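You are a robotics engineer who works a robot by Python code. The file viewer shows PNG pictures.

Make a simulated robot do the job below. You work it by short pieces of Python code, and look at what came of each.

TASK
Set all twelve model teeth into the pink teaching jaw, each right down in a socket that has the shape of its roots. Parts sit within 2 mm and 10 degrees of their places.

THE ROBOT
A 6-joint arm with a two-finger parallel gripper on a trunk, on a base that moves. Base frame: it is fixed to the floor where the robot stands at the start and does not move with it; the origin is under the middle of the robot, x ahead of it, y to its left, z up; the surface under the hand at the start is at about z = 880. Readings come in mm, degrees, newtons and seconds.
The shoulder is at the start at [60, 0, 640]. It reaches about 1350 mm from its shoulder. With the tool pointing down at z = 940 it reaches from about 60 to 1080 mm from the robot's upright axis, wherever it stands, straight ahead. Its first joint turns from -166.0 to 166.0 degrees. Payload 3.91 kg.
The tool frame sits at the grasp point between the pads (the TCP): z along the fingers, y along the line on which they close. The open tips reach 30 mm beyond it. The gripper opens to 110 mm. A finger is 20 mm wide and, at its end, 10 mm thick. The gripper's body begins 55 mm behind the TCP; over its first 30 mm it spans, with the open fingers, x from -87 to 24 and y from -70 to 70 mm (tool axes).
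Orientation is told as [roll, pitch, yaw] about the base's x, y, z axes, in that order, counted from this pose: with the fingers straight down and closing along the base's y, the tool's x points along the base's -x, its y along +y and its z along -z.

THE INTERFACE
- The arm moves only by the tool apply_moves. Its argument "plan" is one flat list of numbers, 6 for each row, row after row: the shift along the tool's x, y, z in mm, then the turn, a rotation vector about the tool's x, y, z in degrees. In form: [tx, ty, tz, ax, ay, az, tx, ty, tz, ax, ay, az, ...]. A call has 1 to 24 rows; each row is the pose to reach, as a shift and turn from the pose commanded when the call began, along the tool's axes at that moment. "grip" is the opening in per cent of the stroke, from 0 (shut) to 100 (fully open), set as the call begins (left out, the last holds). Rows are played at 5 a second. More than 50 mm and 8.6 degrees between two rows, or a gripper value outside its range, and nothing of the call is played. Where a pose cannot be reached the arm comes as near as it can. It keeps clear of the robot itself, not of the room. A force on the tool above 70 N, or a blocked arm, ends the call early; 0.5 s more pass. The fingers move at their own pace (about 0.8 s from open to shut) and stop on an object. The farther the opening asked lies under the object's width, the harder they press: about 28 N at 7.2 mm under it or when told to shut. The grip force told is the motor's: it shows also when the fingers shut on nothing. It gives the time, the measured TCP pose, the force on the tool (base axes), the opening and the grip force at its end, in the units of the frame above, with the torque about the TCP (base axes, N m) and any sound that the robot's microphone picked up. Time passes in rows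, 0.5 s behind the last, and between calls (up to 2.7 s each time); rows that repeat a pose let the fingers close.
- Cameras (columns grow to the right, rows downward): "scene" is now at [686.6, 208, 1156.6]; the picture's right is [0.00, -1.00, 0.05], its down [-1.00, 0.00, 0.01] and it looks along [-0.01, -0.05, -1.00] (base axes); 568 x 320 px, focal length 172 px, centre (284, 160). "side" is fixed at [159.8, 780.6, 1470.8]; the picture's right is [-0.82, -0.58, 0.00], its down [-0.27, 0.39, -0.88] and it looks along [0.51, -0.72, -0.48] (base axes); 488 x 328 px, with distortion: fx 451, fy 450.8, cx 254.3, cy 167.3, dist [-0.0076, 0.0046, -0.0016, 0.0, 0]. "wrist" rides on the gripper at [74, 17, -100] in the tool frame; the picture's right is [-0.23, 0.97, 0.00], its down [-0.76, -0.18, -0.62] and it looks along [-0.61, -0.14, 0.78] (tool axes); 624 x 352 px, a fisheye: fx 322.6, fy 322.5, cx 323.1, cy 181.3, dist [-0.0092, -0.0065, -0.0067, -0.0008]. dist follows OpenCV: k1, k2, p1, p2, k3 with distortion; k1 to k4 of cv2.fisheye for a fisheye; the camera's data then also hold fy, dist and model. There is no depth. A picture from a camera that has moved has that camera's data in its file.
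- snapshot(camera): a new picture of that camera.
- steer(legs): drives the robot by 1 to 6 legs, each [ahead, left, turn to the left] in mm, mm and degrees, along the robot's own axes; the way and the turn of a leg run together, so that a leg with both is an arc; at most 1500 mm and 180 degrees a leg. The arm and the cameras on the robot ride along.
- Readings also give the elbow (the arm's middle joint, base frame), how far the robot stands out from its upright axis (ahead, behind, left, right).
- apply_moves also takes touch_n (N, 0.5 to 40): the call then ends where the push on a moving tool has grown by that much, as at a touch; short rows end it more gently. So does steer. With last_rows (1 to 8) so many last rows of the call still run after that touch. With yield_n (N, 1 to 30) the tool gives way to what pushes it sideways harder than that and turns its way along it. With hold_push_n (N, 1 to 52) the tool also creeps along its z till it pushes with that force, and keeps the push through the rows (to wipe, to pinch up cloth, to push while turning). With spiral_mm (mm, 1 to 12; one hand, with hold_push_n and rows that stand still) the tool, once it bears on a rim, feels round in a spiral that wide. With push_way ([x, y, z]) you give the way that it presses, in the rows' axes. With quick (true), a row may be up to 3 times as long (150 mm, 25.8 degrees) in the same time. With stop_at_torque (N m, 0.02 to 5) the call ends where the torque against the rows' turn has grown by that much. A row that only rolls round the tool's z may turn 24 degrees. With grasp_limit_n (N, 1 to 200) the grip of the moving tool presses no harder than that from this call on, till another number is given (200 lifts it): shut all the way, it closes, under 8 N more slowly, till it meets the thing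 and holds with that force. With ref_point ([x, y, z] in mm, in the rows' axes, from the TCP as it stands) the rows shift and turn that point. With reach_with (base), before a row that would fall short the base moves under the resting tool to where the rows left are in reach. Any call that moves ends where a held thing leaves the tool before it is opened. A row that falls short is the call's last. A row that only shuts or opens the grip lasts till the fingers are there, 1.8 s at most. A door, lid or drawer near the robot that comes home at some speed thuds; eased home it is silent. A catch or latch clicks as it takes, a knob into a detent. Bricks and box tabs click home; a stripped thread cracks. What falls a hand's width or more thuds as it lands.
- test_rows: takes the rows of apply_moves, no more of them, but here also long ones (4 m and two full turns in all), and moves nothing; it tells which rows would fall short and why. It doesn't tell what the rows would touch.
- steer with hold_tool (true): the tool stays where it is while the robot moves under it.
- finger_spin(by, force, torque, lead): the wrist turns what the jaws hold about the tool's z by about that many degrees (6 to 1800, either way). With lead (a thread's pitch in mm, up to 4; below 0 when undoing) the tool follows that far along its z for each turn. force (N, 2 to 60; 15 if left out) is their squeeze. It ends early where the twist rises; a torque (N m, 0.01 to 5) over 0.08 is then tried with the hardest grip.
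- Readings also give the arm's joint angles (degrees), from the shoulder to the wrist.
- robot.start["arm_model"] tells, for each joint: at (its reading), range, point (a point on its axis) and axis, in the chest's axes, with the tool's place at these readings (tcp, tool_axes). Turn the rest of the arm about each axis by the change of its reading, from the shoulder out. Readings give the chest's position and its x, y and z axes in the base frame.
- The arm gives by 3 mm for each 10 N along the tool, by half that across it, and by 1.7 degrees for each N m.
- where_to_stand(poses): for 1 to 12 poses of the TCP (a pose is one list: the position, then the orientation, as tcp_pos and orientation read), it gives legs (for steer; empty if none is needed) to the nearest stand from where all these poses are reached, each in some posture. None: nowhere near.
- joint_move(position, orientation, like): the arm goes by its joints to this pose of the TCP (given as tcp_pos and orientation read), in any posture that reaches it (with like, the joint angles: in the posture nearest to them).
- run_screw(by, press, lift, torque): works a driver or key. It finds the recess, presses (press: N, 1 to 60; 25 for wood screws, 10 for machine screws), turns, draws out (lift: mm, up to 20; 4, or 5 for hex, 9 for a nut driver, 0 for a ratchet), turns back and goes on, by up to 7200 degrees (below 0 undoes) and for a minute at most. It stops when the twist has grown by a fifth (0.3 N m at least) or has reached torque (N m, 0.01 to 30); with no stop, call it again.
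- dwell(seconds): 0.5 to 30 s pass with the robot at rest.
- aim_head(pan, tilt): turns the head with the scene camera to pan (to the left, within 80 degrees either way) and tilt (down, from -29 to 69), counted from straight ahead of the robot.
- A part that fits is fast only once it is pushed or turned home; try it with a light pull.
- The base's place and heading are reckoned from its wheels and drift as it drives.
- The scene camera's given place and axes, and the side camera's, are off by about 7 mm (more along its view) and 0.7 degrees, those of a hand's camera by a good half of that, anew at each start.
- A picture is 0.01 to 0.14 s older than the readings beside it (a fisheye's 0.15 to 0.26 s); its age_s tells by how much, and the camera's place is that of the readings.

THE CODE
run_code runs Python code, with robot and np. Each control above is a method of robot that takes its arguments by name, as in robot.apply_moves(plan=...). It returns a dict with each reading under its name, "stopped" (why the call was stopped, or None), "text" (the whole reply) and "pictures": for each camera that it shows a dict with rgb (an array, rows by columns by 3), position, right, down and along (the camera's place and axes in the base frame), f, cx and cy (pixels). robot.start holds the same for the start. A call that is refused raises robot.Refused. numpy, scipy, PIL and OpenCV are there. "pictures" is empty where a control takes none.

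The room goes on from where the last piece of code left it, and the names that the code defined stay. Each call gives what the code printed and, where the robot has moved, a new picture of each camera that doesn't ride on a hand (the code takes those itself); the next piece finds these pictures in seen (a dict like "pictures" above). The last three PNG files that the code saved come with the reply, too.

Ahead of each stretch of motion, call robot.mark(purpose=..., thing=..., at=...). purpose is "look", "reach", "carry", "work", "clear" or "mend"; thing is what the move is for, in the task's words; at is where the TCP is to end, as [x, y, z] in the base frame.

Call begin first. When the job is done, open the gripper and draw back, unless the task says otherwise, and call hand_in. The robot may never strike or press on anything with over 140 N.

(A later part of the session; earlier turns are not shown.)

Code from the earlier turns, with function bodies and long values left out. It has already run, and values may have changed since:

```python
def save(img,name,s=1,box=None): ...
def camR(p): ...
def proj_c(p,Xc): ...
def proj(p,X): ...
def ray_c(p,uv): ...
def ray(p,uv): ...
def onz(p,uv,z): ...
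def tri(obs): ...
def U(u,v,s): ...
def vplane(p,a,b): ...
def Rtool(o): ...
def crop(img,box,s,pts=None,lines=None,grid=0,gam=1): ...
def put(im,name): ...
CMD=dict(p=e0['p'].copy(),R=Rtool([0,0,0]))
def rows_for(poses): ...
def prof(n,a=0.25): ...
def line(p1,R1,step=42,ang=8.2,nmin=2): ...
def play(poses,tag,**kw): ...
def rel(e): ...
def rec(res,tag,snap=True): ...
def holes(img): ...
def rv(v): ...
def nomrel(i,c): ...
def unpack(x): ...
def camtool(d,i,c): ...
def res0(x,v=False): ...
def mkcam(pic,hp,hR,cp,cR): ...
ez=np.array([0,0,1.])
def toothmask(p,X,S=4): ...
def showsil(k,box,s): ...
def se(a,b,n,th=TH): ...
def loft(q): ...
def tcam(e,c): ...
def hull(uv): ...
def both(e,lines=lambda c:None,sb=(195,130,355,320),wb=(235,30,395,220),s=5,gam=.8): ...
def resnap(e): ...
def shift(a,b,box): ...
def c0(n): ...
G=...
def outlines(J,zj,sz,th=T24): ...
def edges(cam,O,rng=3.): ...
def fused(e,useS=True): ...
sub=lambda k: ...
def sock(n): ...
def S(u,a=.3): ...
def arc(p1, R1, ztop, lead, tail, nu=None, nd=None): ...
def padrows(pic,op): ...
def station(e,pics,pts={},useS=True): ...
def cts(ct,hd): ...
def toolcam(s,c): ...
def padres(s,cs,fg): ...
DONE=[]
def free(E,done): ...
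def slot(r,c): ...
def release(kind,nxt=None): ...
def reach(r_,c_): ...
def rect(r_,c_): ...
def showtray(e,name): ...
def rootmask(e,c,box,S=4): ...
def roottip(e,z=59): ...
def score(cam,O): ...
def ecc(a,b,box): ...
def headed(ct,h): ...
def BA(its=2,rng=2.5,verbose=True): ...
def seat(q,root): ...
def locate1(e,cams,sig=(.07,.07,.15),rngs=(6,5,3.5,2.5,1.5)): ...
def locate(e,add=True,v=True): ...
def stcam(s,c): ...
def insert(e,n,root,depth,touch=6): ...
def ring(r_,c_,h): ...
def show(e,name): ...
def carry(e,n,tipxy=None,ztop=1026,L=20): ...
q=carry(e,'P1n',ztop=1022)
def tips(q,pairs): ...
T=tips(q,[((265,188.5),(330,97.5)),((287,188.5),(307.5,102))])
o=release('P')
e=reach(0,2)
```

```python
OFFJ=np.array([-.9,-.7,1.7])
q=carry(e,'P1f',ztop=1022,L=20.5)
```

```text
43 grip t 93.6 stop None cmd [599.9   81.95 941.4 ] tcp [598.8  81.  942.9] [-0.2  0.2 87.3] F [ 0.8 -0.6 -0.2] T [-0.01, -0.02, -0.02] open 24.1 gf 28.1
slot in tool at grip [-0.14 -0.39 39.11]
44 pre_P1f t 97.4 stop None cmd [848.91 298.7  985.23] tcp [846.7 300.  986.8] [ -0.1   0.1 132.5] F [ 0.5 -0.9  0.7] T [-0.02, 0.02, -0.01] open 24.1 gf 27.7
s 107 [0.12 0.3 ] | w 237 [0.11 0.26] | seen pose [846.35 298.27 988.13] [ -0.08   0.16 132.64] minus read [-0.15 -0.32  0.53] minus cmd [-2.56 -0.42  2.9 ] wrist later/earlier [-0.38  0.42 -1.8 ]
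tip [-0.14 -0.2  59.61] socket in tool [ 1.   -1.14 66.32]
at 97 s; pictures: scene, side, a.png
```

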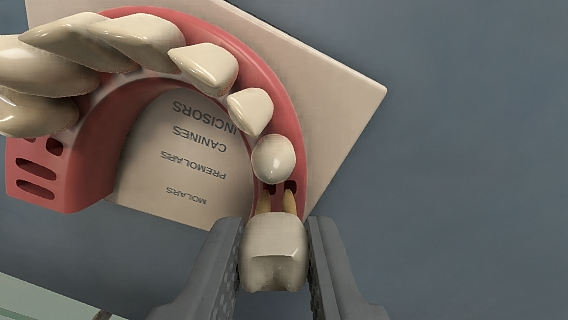

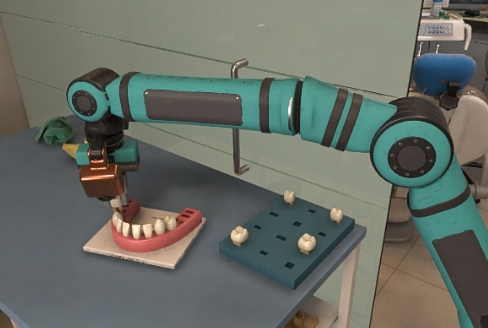

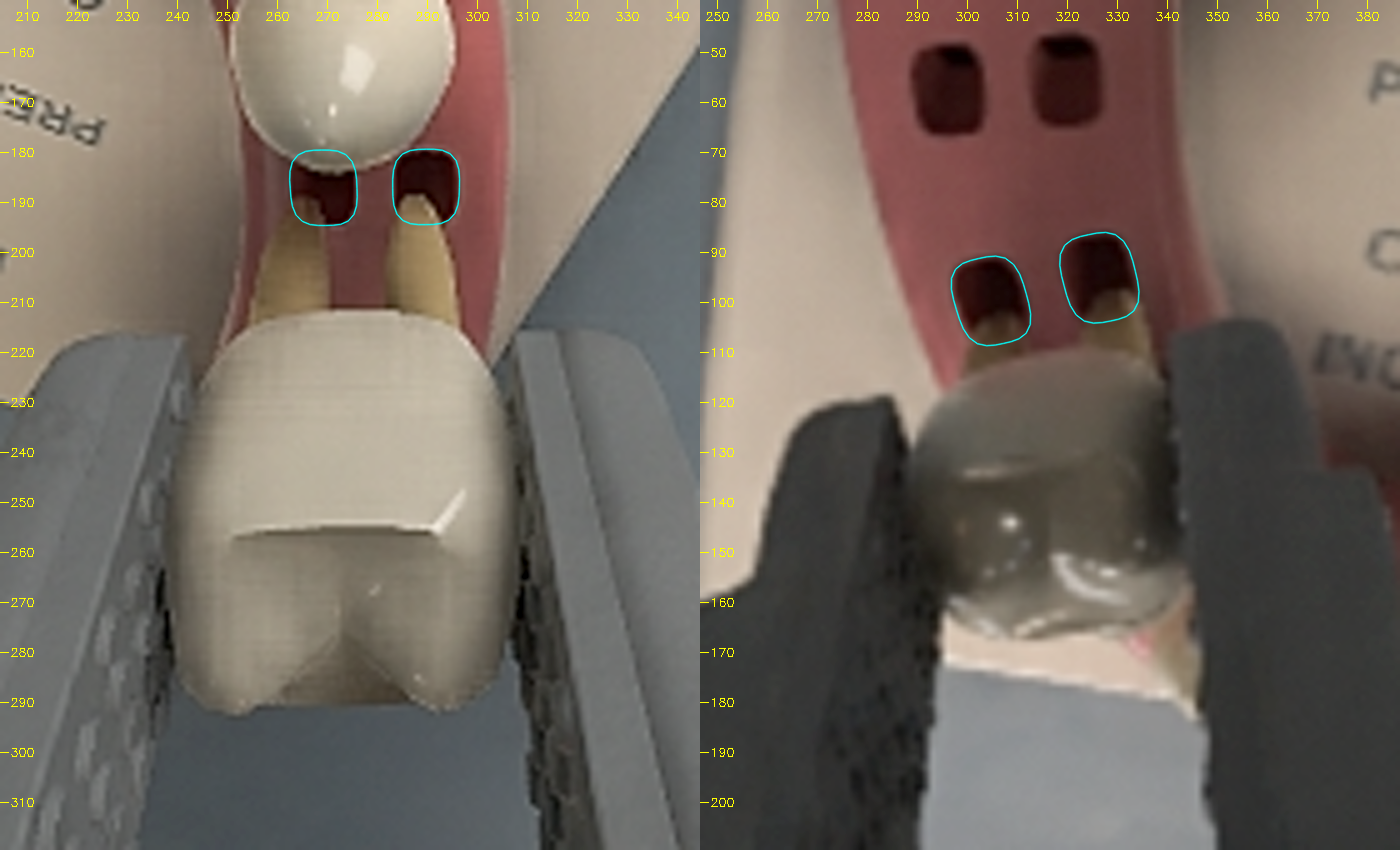

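```python
T=tips(q,[((265.7,188.5),(329.3,97.2)),((287.5,188.3),(306,102))]); q['base']=33.8+T[2]-63.96
k=seat(q,T)
```

```text
[(array([ 0.24,  6.63, 63.8 ]), [array([0.4, 0.1]), array([ 0.5, -0. ])]), (array([ 0.35, -6.4 , 63.87]), [array([0.8, 0.1]), array([ 0.8, -0.1])])]
correction [0.64 0.44 0.  ] down 33.837092875643634
45 in_P1f t 99.7 stop None cmd [849.55 299.14 951.39] tcp [849.4 298.1 954.8] [ -0.2   0.1 132.5] F [ 0.5 -0.4  4.5] T [0.03, -0.05, -0.01] open 24.1 gf 28.1
[]
s 39 [0.1  0.31] | w 164 [0.1  0.25] | seen pose [848.44 298.31 955.2 ] [ -0.29   0.21 132.57] minus read [-0.64  0.36 -0.08] minus cmd [-1.11 -0.83  3.81] wrist later/earlier [-0.26  0.4  -0.63]
socket in tool [-0.33  0.5  33.38] crown base expected 33.67723939901828
at 100 s; pictures: scene, side, b.png
```

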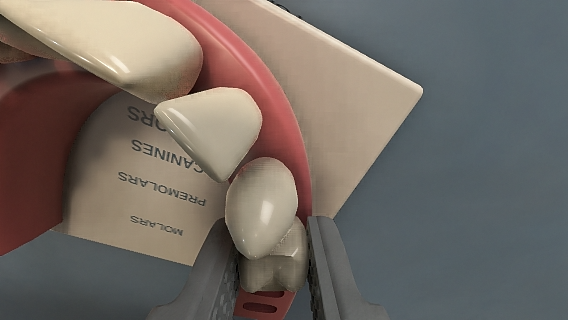

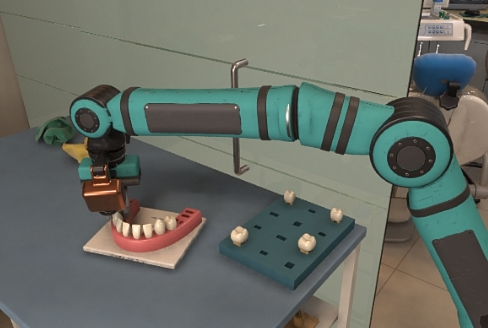

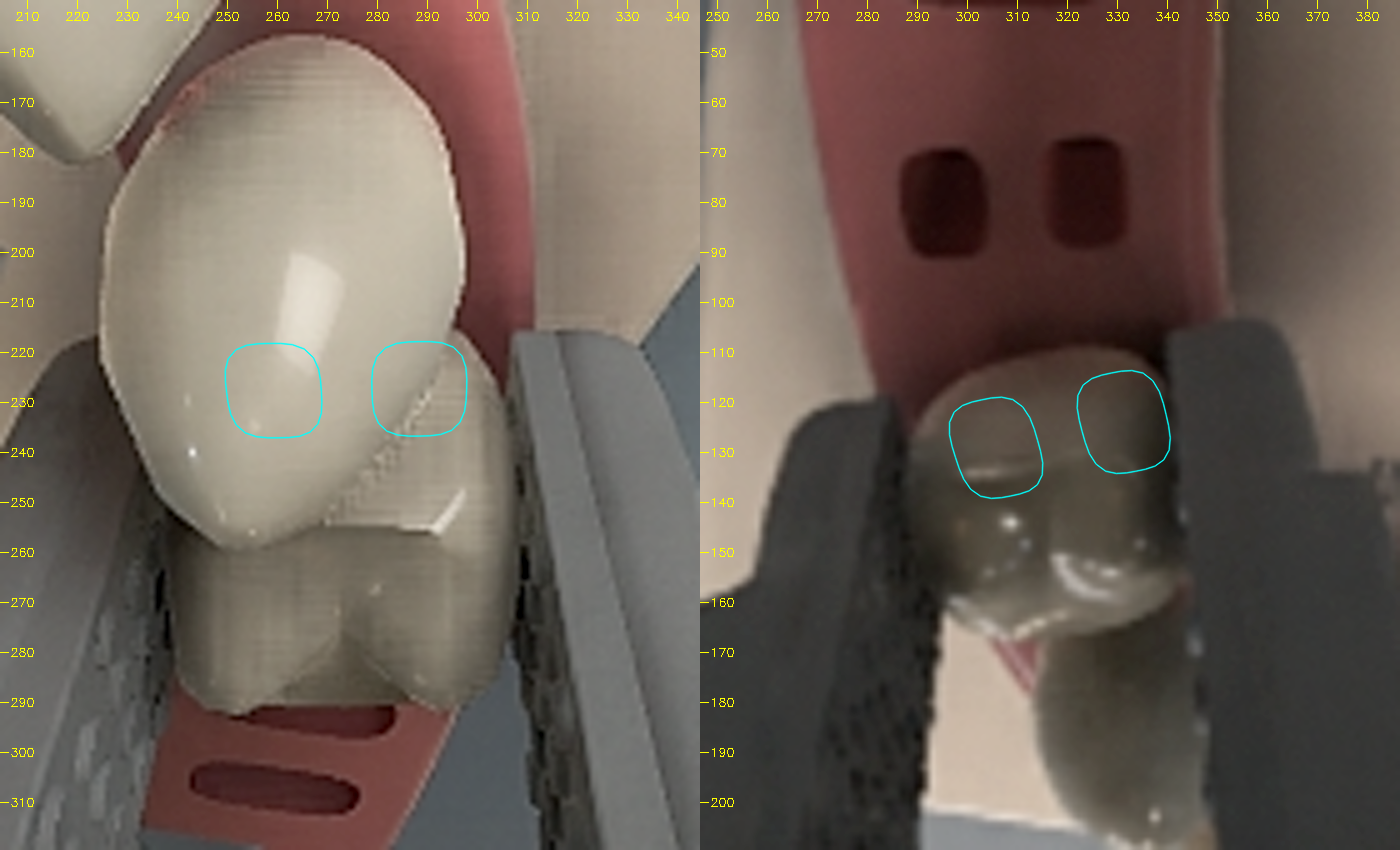

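```python
OFFJ=np.array([-1.05,-.8,1.8])
def insert(e,n,root,depth,touch=6):
    s=e['st']; p0=CMD['p'].copy(); est=.3*s['p']+.7*(p0+OFFJ); d=sock(n)-(est+s['R']@np.array(root)); d[2]=0
    dz=est[2]-(G['zj']+depth); off=s['p0']-p0
    zs=np.r_[1,3.5,np.linspace(7.5,dz-5,5),dz-2.2,dz-.7,dz]
    ps=[(p0+d*min(1,(k+1)/1.6)-ez*z,CMD['R']) for k,z in enumerate(zs)]
    print('correction',d,'down',dz)
    q=play(ps,'in_'+n,touch_n=touch)
    print([l for l in q['res']['text'].split('\n') if l.split(':')[0] not in('clock','tcp_pos','orientation','contact_force','torque','opening','grip_force','joint angles','elbow','robot x, y, heading','stands out','chest position','chest axes','head pan, tilt') and not l.startswith('joints allow')])
    if q['res']['stopped']: print('STOPPED; commanded pose to be re-estimated',fused(q)[0]-off)
    return q
DONE.append('P1f'); o=release('P'); assert o['open']>33
put(both(o),'b.png'); OFFT=np.array([-1.2,-1.3,1.9])
e=reach(0,3); showtray(e,'a.png')
```

```text
46 open t 100.8 stop None cmd [849.55 299.14 951.39] tcp [849.5 298.2 954.6] [ -0.4   0.2 132.6] F [ 0.2 -0.2  0.3] T [-0.02, 0.01, 0.01] open 39.0 gf 0.0
47 at_03 t 104.9 stop None cmd [597.38  22.11 941.3 ] tcp [597.2  19.8 941.2] [-0.3 -0.2 87.5] F [ 0.1  0.2 -1. ] T [0.01, -0.01, 0.01] open 39.0 gf 0.1
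slot in tool [-0.78  0.64 38.03] pose minus cmd [-0.74 -2.18  0.63] read minus cmd [-0.74 -2.18  0.63]
at 105 s; pictures: scene, side, b.png, a.png
```

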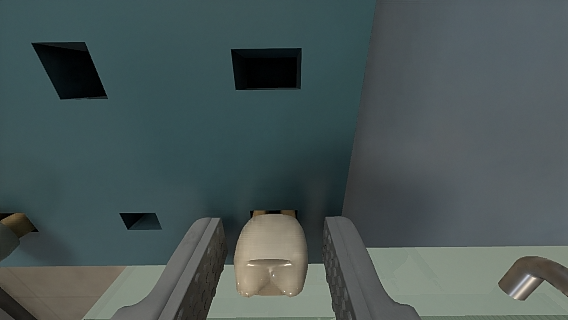

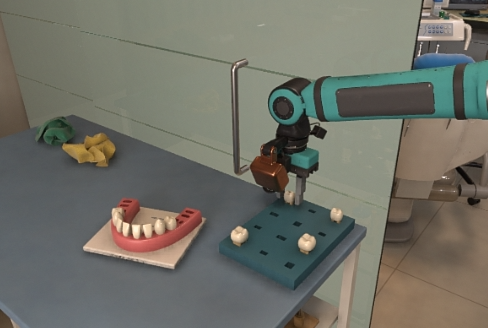

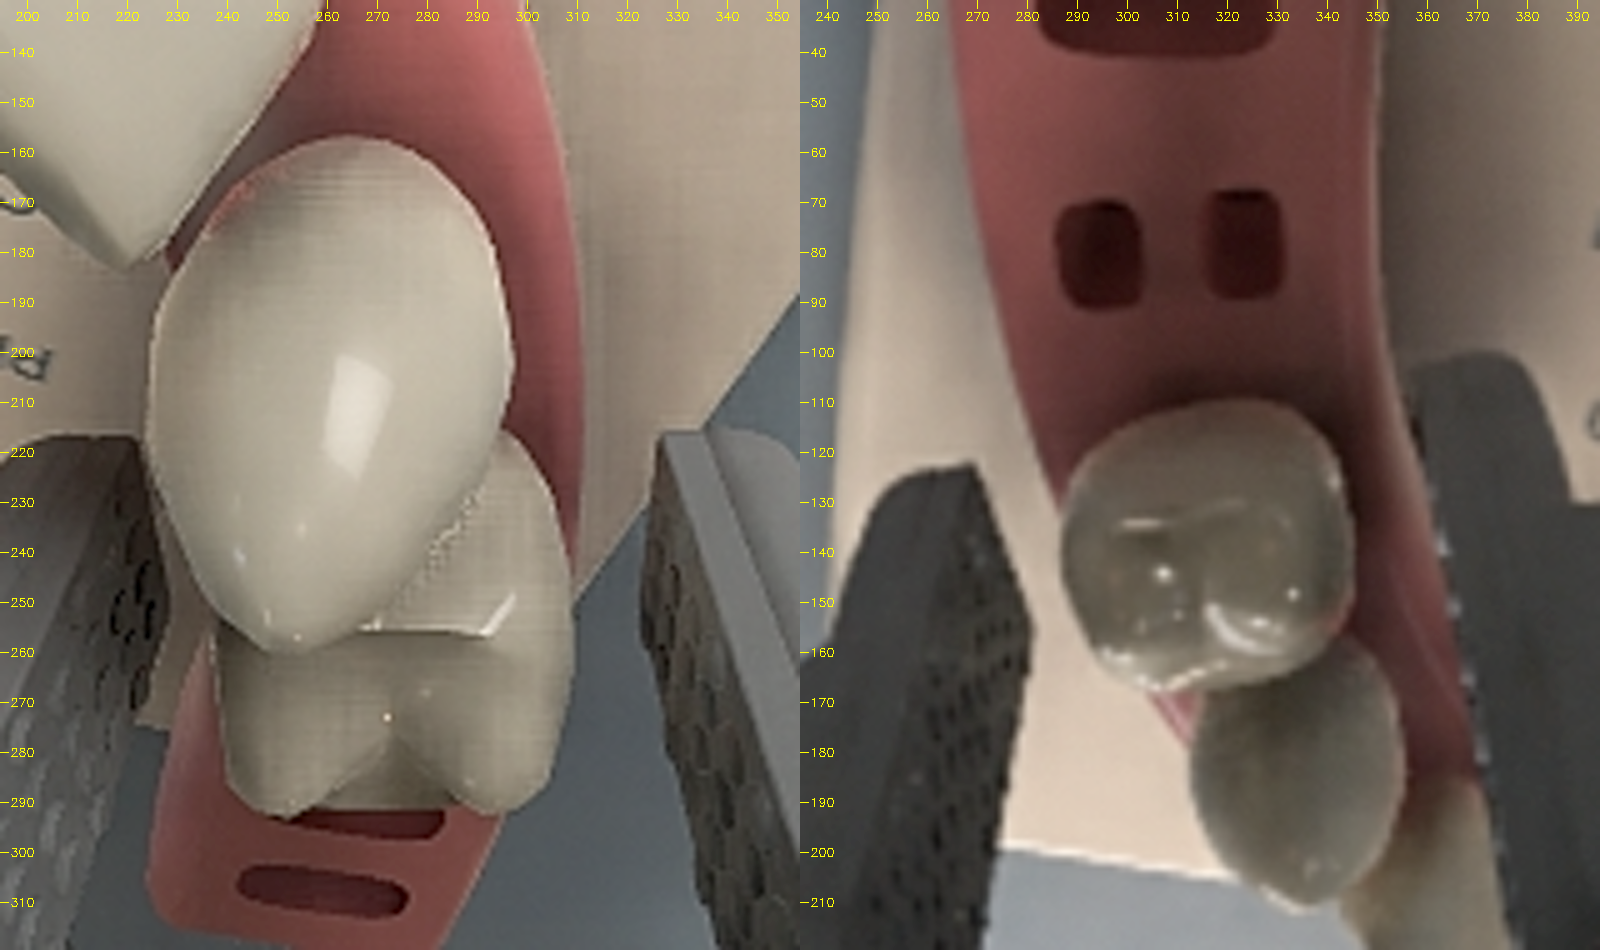

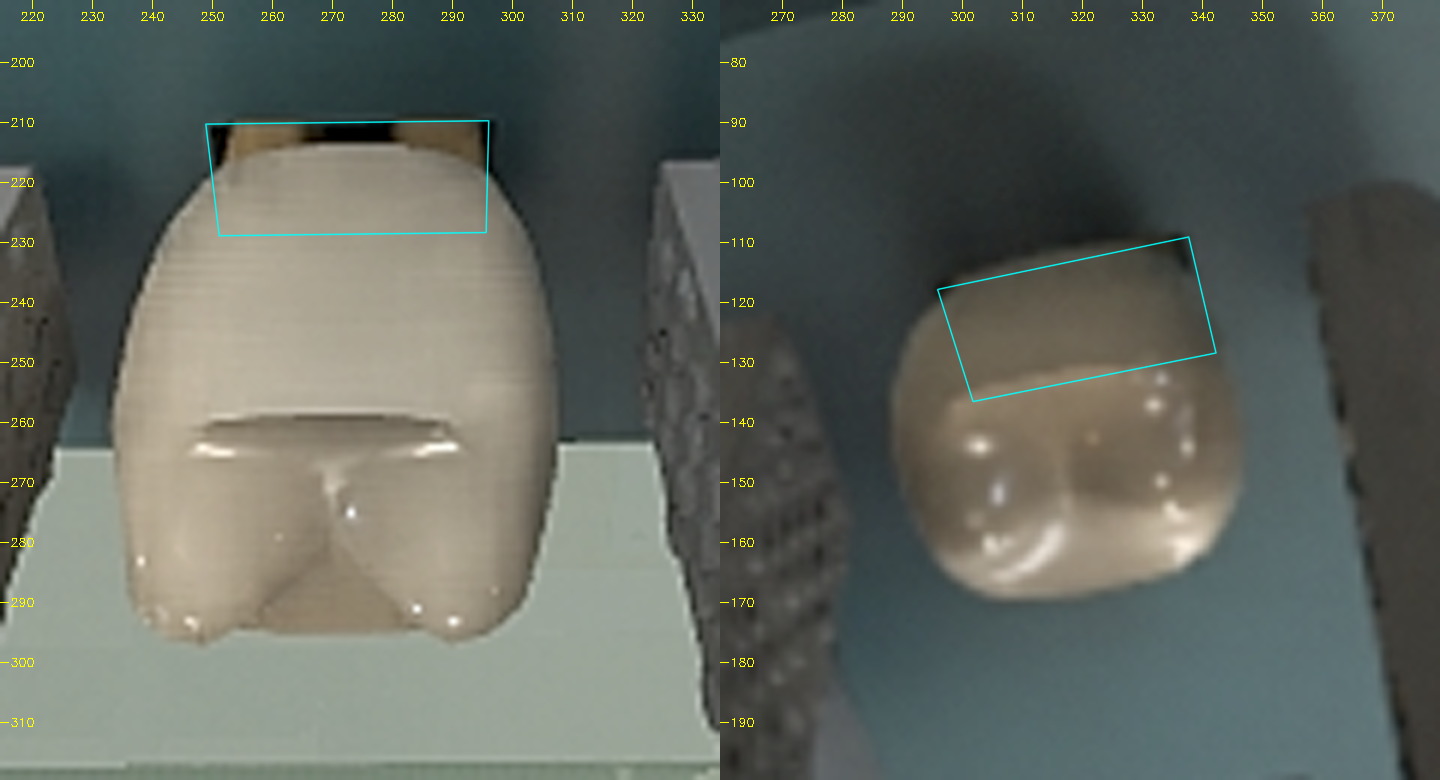

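```python
q=carry(e,'P2f',ztop=1022,L=20.5)
```

```text
48 grip t 105.4 stop None cmd [597.38  22.11 941.3 ] tcp [596.3  19.5 941.4] [-0.2 -0.2 87.5] F [-0.3 -0.8 -0.8] T [0.0, 0.02, 0.0] open 23.9 gf 27.8
slot in tool at grip [-0.83  0.42 38.22]
49 pre_P2f t 109.3 stop None cmd [864.69 279.47 984.24] tcp [865.3 278.4 985.2] [  0.1  -0.1 124.2] F [-0.1  0.6 -0.2] T [0.0, -0.01, 0.0] open 23.9 gf 28.5
s 56 [0.11 0.25] | w 190 [0.08 0.21] | seen pose [864.35 278.26 985.97] [  0.15  -0.2  124.17] minus read [-0.28  0.03  0.51] minus cmd [-0.34 -1.21  1.73] wrist later/earlier [-0.2   0.79 -0.38]
tip [-0.83  0.21 58.72] socket in tool [-1.35  0.4  64.16]
at 109 s; pictures: scene, side, a.png
```

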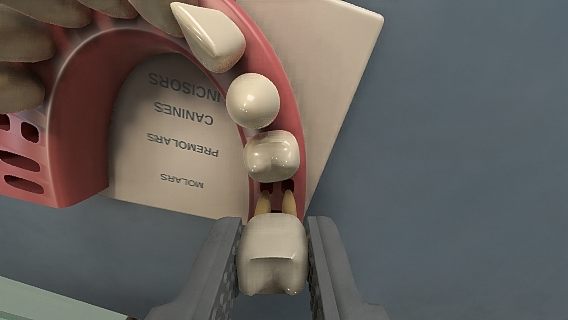

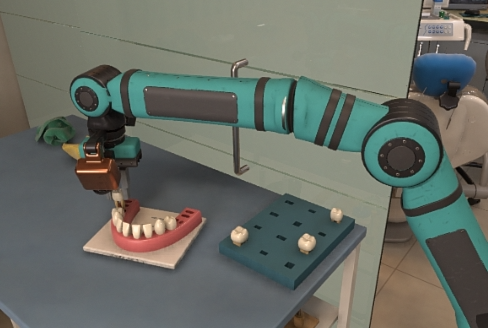

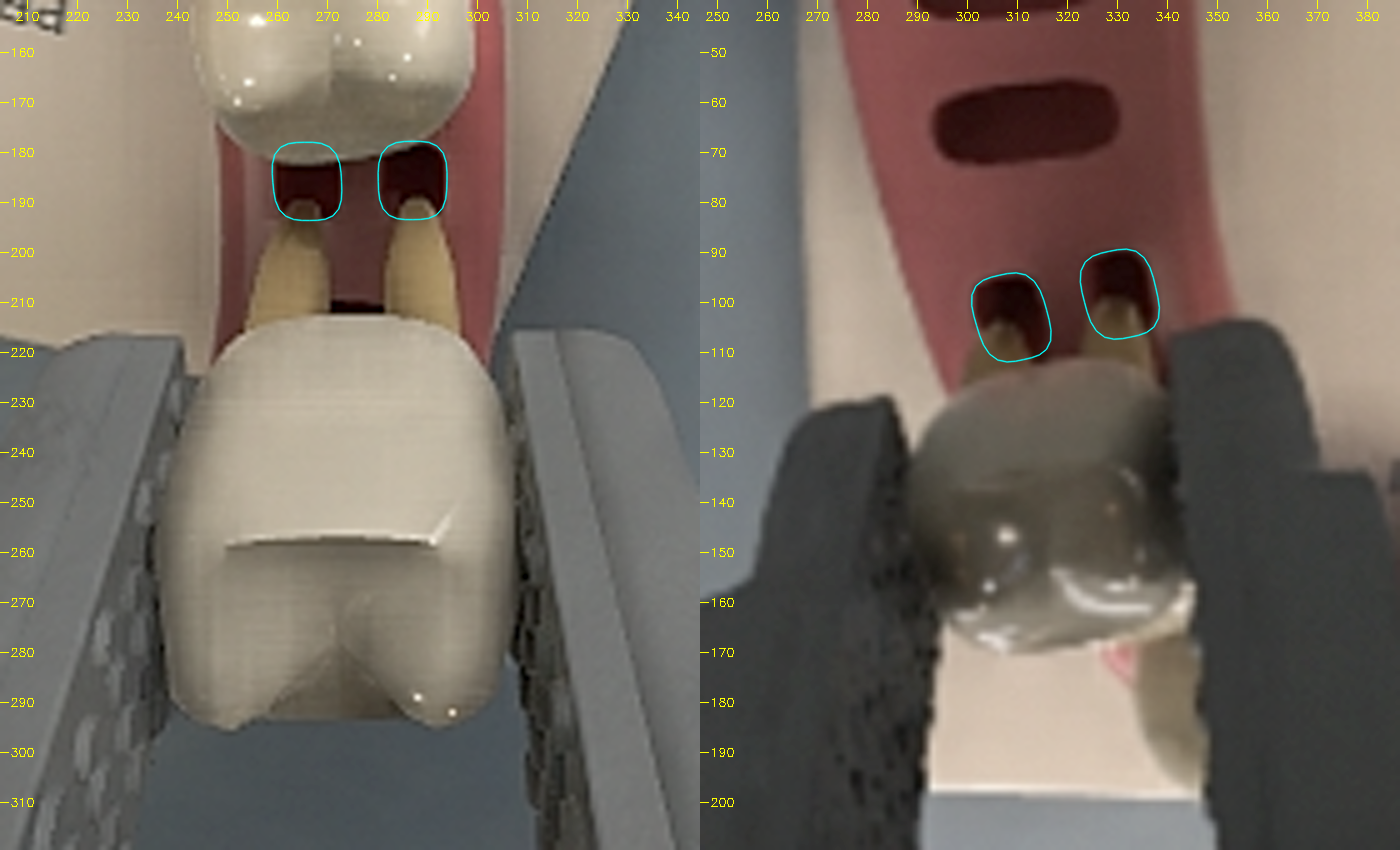

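```python
T=tips(q,[((265.2,189.4),(329.5,98.8)),((287.6,189.2),(306.5,103.4))]); q['base']=33.7+T[2]-63.9
k=seat(q,T)
```

```text
[(array([-0.12,  6.65, 62.38]), [array([0.5, 0.1]), array([ 0.5, -0. ])]), (array([ 0.03, -6.35, 62.56]), [array([0.4, 0.1]), array([ 0.5, -0.1])])]
correction [-0.52  0.68  0.  ] down 33.7256039627739
50 in_P2f t 111.5 stop None cmd [864.17 280.15 950.51] tcp [864.3 279.6 953.3] [  0.    0.  124.2] F [ 0.9 -1.3  3.4] T [-0.03, -0.01, 0.03] open 23.9 gf 28.1
[]
w 153 [0.1  0.23] | seen pose [863.9  279.51 953.8 ] [ -0.    -0.09 124.09] minus read [-0.46  0.17 -0.07] minus cmd [-0.26 -0.64  3.29] wrist later/earlier [-0.35  0.13 -0.05]
socket in tool [-0.23  0.91 31.99] crown base expected 32.27405046811311
at 111 s; pictures: scene, side, b.png
```

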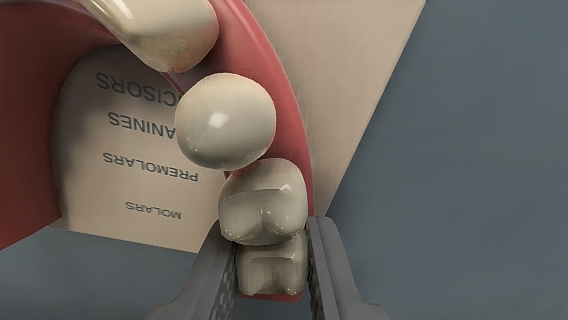

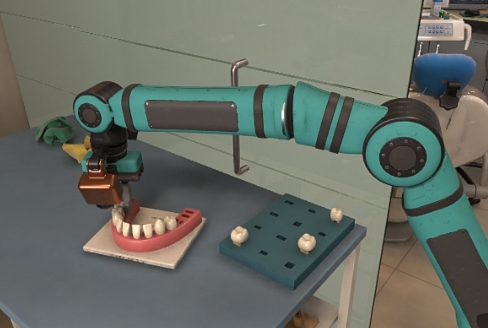

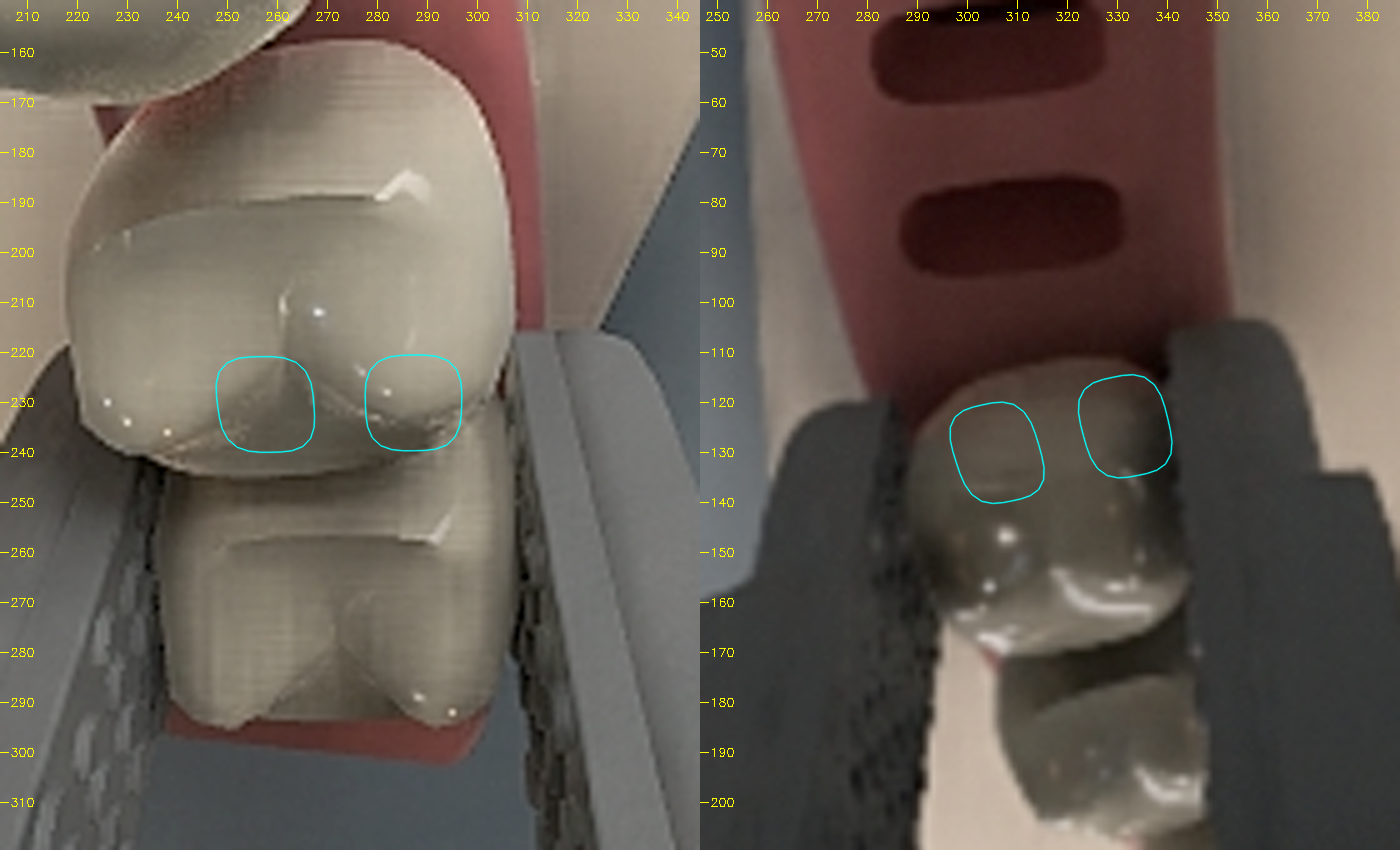

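```python
DONE.append('P2f'); o=release('P'); assert o['open']>33
put(both(o),'b.png'); OFFT=np.array([-1.1,-1.4,1.8])
e=reach(2,3); showtray(e,'a.png')
```

```text
51 open t 113.5 stop None cmd [864.17 280.15 950.51] tcp [864.  278.7 953.8] [  0.   -0.1 124.2] F [-0.6  0.   0.5] T [0.04, -0.02, 0.0] open 38.9 gf 0.1
52 at_23 t 118.5 stop None cmd [477.4   27.66 941.4 ] tcp [477.6  24.7 942.1] [ 0.   0.2 87.6] F [-0.5 -0.3 -0.1] T [-0.02, -0.01, 0.0] open 38.9 gf 0.0
slot in tool [-1.25  0.7  39.19] pose minus cmd [-0.49 -2.47  1.69] read minus cmd [-0.49 -2.47  1.69]
at 118 s; pictures: scene, side, b.png, a.png
```

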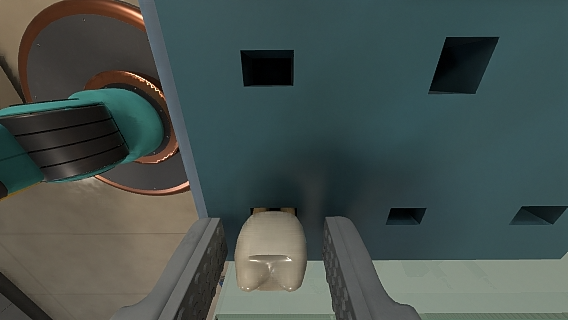

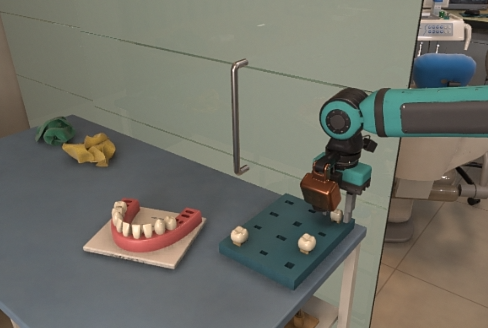

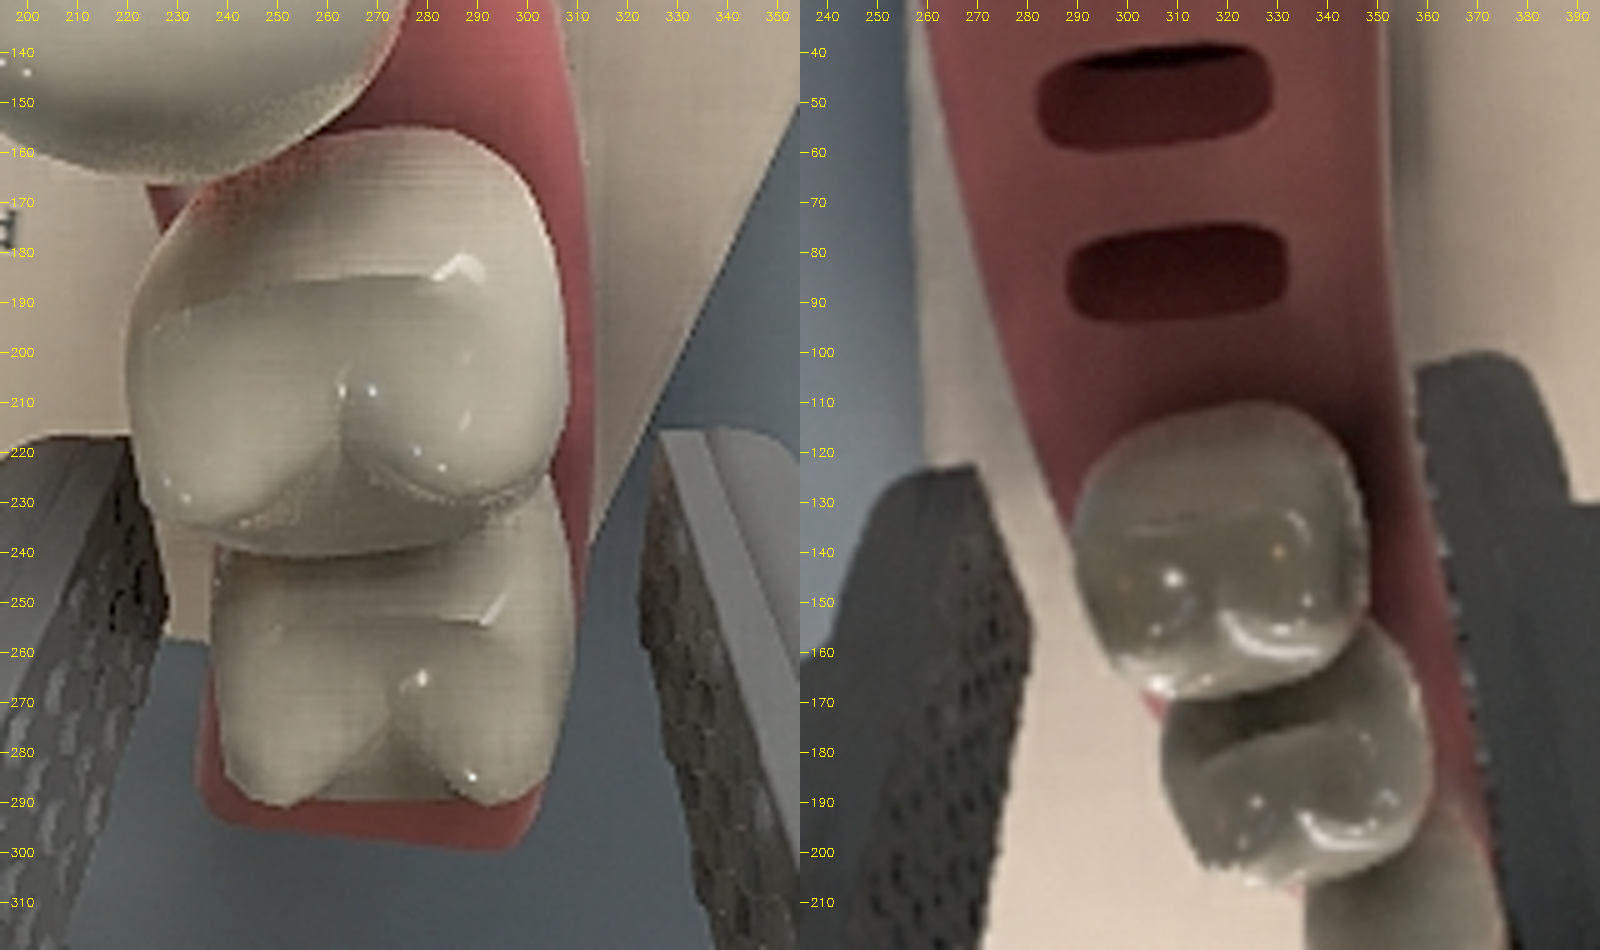

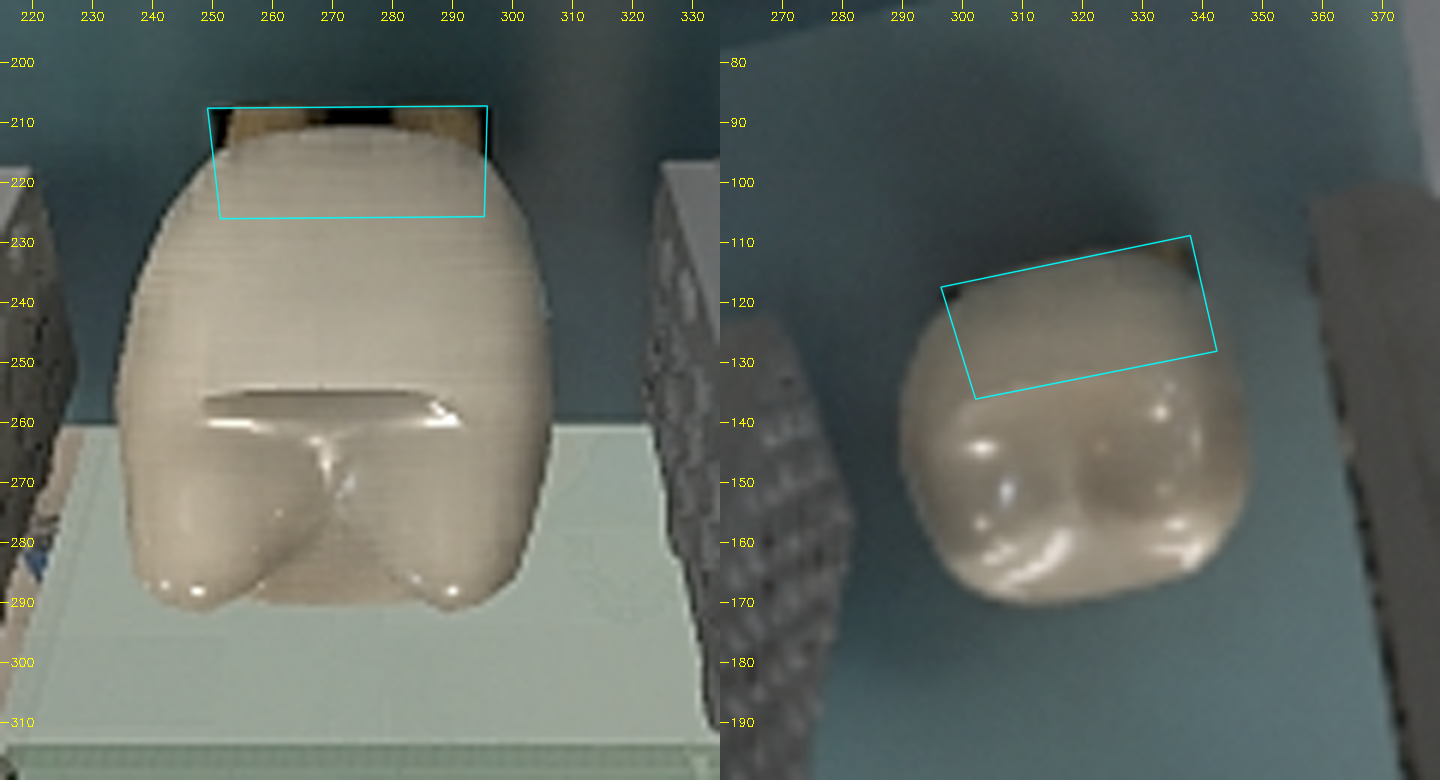

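```python
q=carry(e,'P2n',tipxy=[-.6,.2],ztop=1020,L=20.5)
```

```text
53 grip t 119.0 stop None cmd [477.4   27.66 941.4 ] tcp [477.5  24.5 942. ] [ 0.  -0.3 87.6] F [ 0.5 -0.1  0.3] T [-0.02, 0.03, -0.05] open 23.6 gf 27.8
slot in tool at grip [-0.98  0.61 38.94]
54 pre_P2n t 123.3 stop None cmd [735.8  236.73 984.96] tcp [735.  234.8 985.5] [ 0.   0.  92.7] F [ 0.3 -0.7 -0.1] T [0.02, 0.0, -0.03] open 23.6 gf 28.0
s 53 [0.09 0.23] | w 150 [0.11 0.26] | seen pose [735.21 235.51 985.69] [ 0.07 -0.08 92.69] minus read [ 0.06  0.28 -0.54] minus cmd [-0.59 -1.22  0.73] wrist later/earlier [-0.12  1.28 -0.45]
tip [-0.6   0.2  59.44] socket in tool [-0.96  0.56 63.87]
at 123 s; pictures: scene, side, a.png
```

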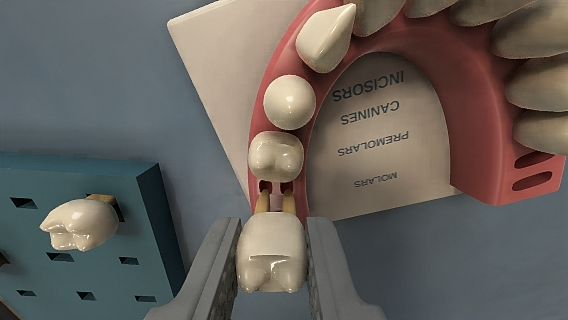

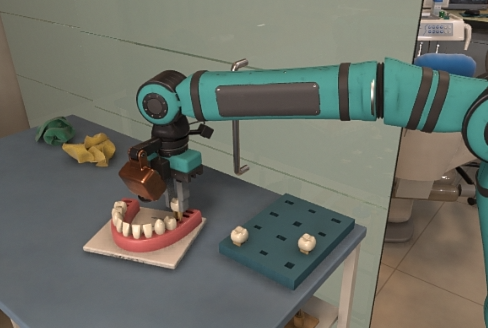

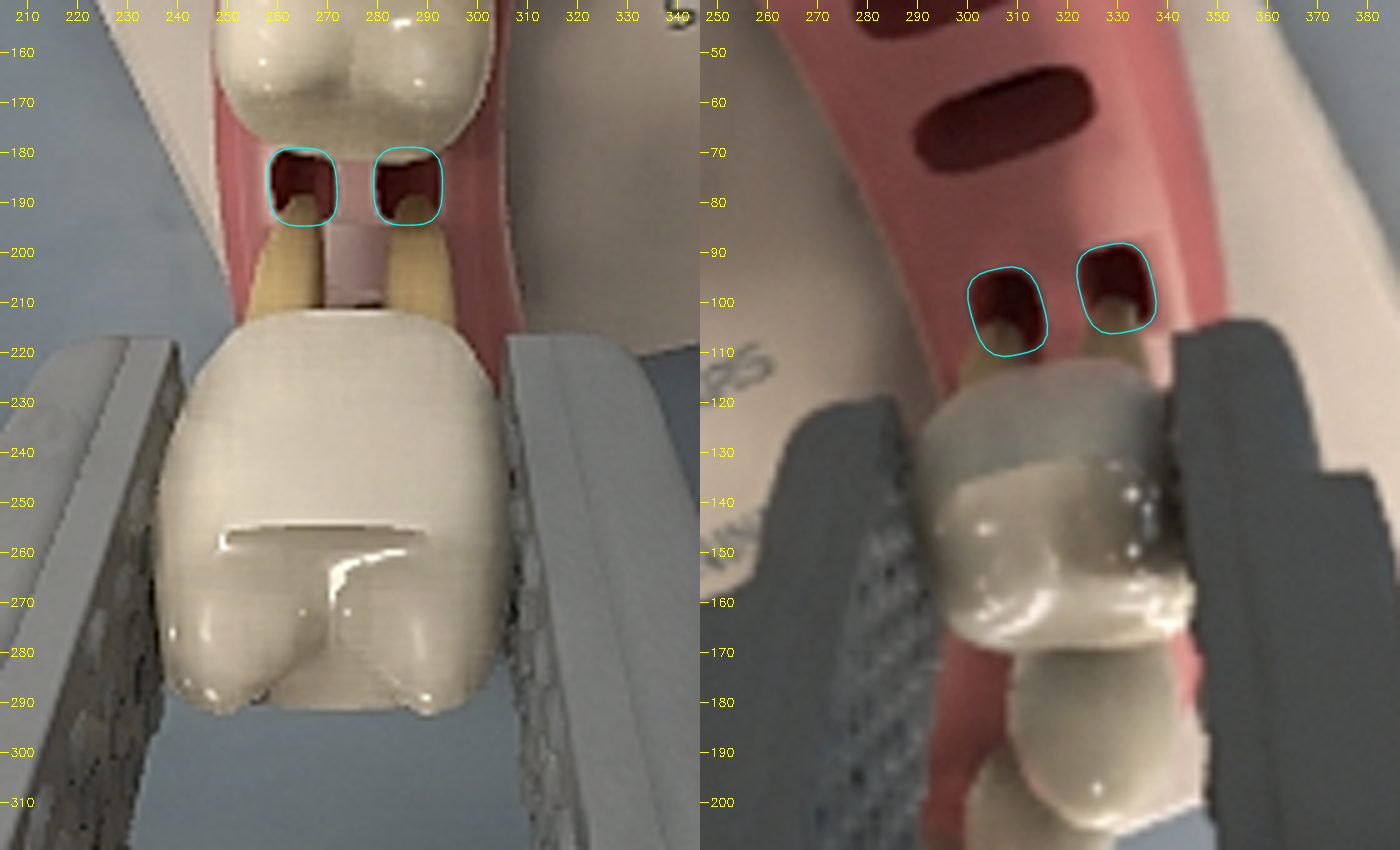

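```python
T=tips(q,[((264.8,188.5),(329.5,98.8)),((287.2,188.3),(306.5,103.4))]); q['base']=33.6+T[2]-63.9
k=seat(q,T)
```

```text
[(array([-0.45,  6.58, 63.13]), [array([0.4, 0.1]), array([ 0.5, -0. ])]), (array([-0.3 , -6.49, 63.32]), [array([0.4, 0.1]), array([ 0.4, -0.1])])]
correction [-0.25  0.29  0.  ] down 33.49422625629768
55 in_P2n t 125.7 stop None cmd [735.56 237.02 951.47] tcp [734.4 237.1 954.7] [ 0.1 -0.1 92.6] F [ 2.3 -1.4  2.7] T [0.01, -0.01, 0.01] open 23.6 gf 28.0
[]
w 111 [0.1  0.24] | seen pose [734.55 236.17 954.66] [ 0.11 -0.08 92.69] minus read [ 0.53  0.09 -0.4 ] minus cmd [-1.01 -0.85  3.19] wrist later/earlier [ 0.41  0.07 -0.31]
socket in tool [-0.31 -0.06 32.84] crown base expected 32.92661205909821
at 126 s; pictures: scene, side, b.png
```

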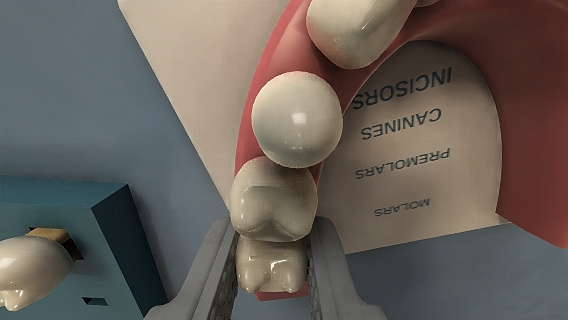

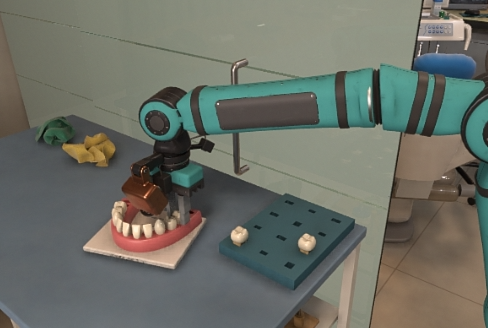

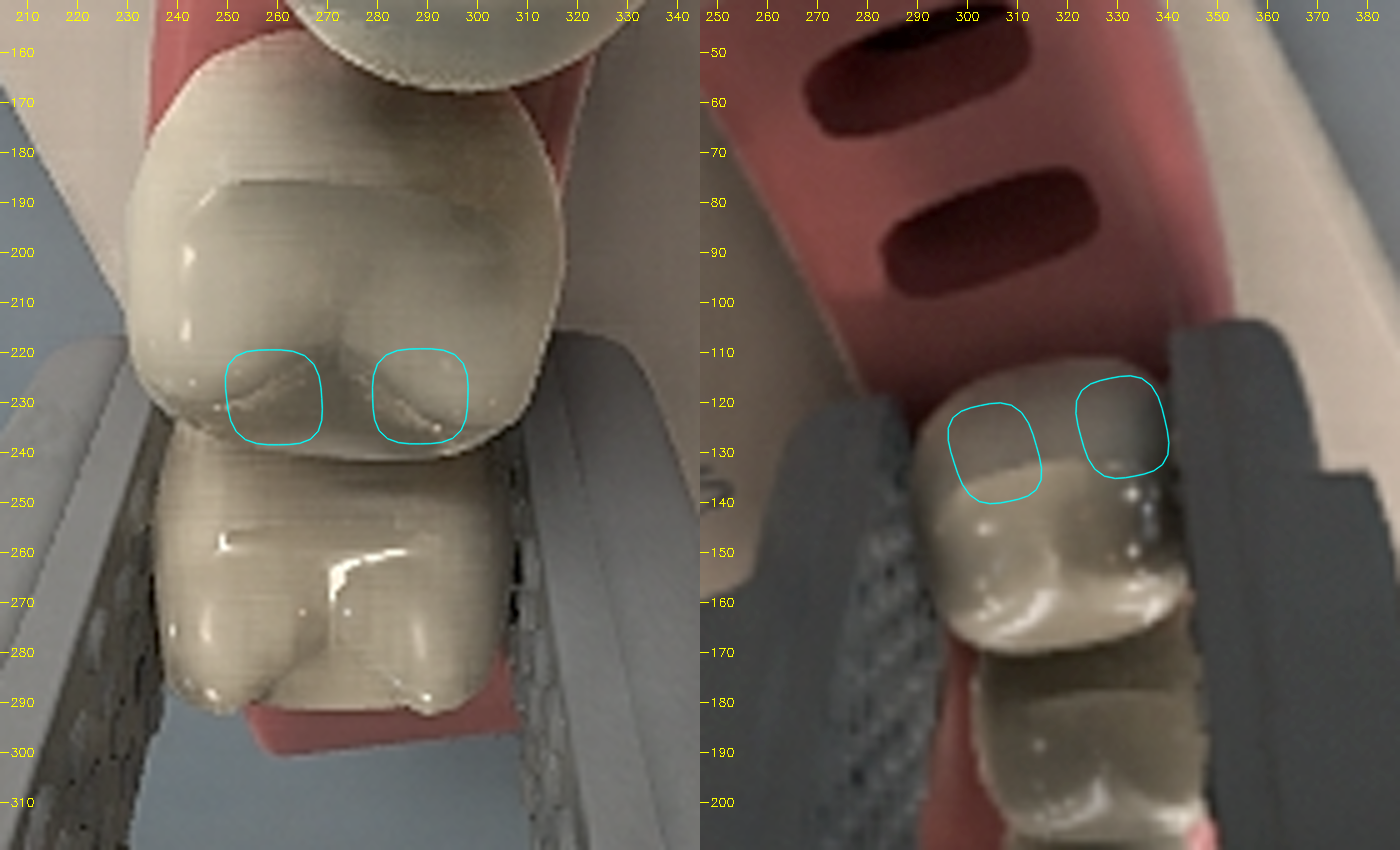

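```python
DONE.append('P2n'); o=release('P'); assert o['open']>33
put(both(o),'b.png'); OFFT=np.array([-1.2,-1.2,1.8])
e=reach(0,0); showtray(e,'a.png')
```

```text
56 open t 126.3 stop None cmd [735.56 237.02 951.47] tcp [735.2 236.8 951.3] [ 0.1  0.1 93.2] F [-0.3 -0.4  0.4] T [-0.03, 0.02, 0.01] open 38.9 gf 0.0
57 at_00 t 129.0 stop None cmd [605.54 201.83 941.4 ] tcp [604.9 200.8 942.5] [ 0.3  0.  87.4] F [-0.3 -0.9  0.1] T [0.0, -0.02, 0.02] open 44.2 gf 0.0
slot in tool [-0.47  0.27 40.01] pose minus cmd [-0.85 -1.6   2.51] read minus cmd [-0.88 -1.47  1.81]
at 129 s; pictures: scene, side, b.png, a.png
```

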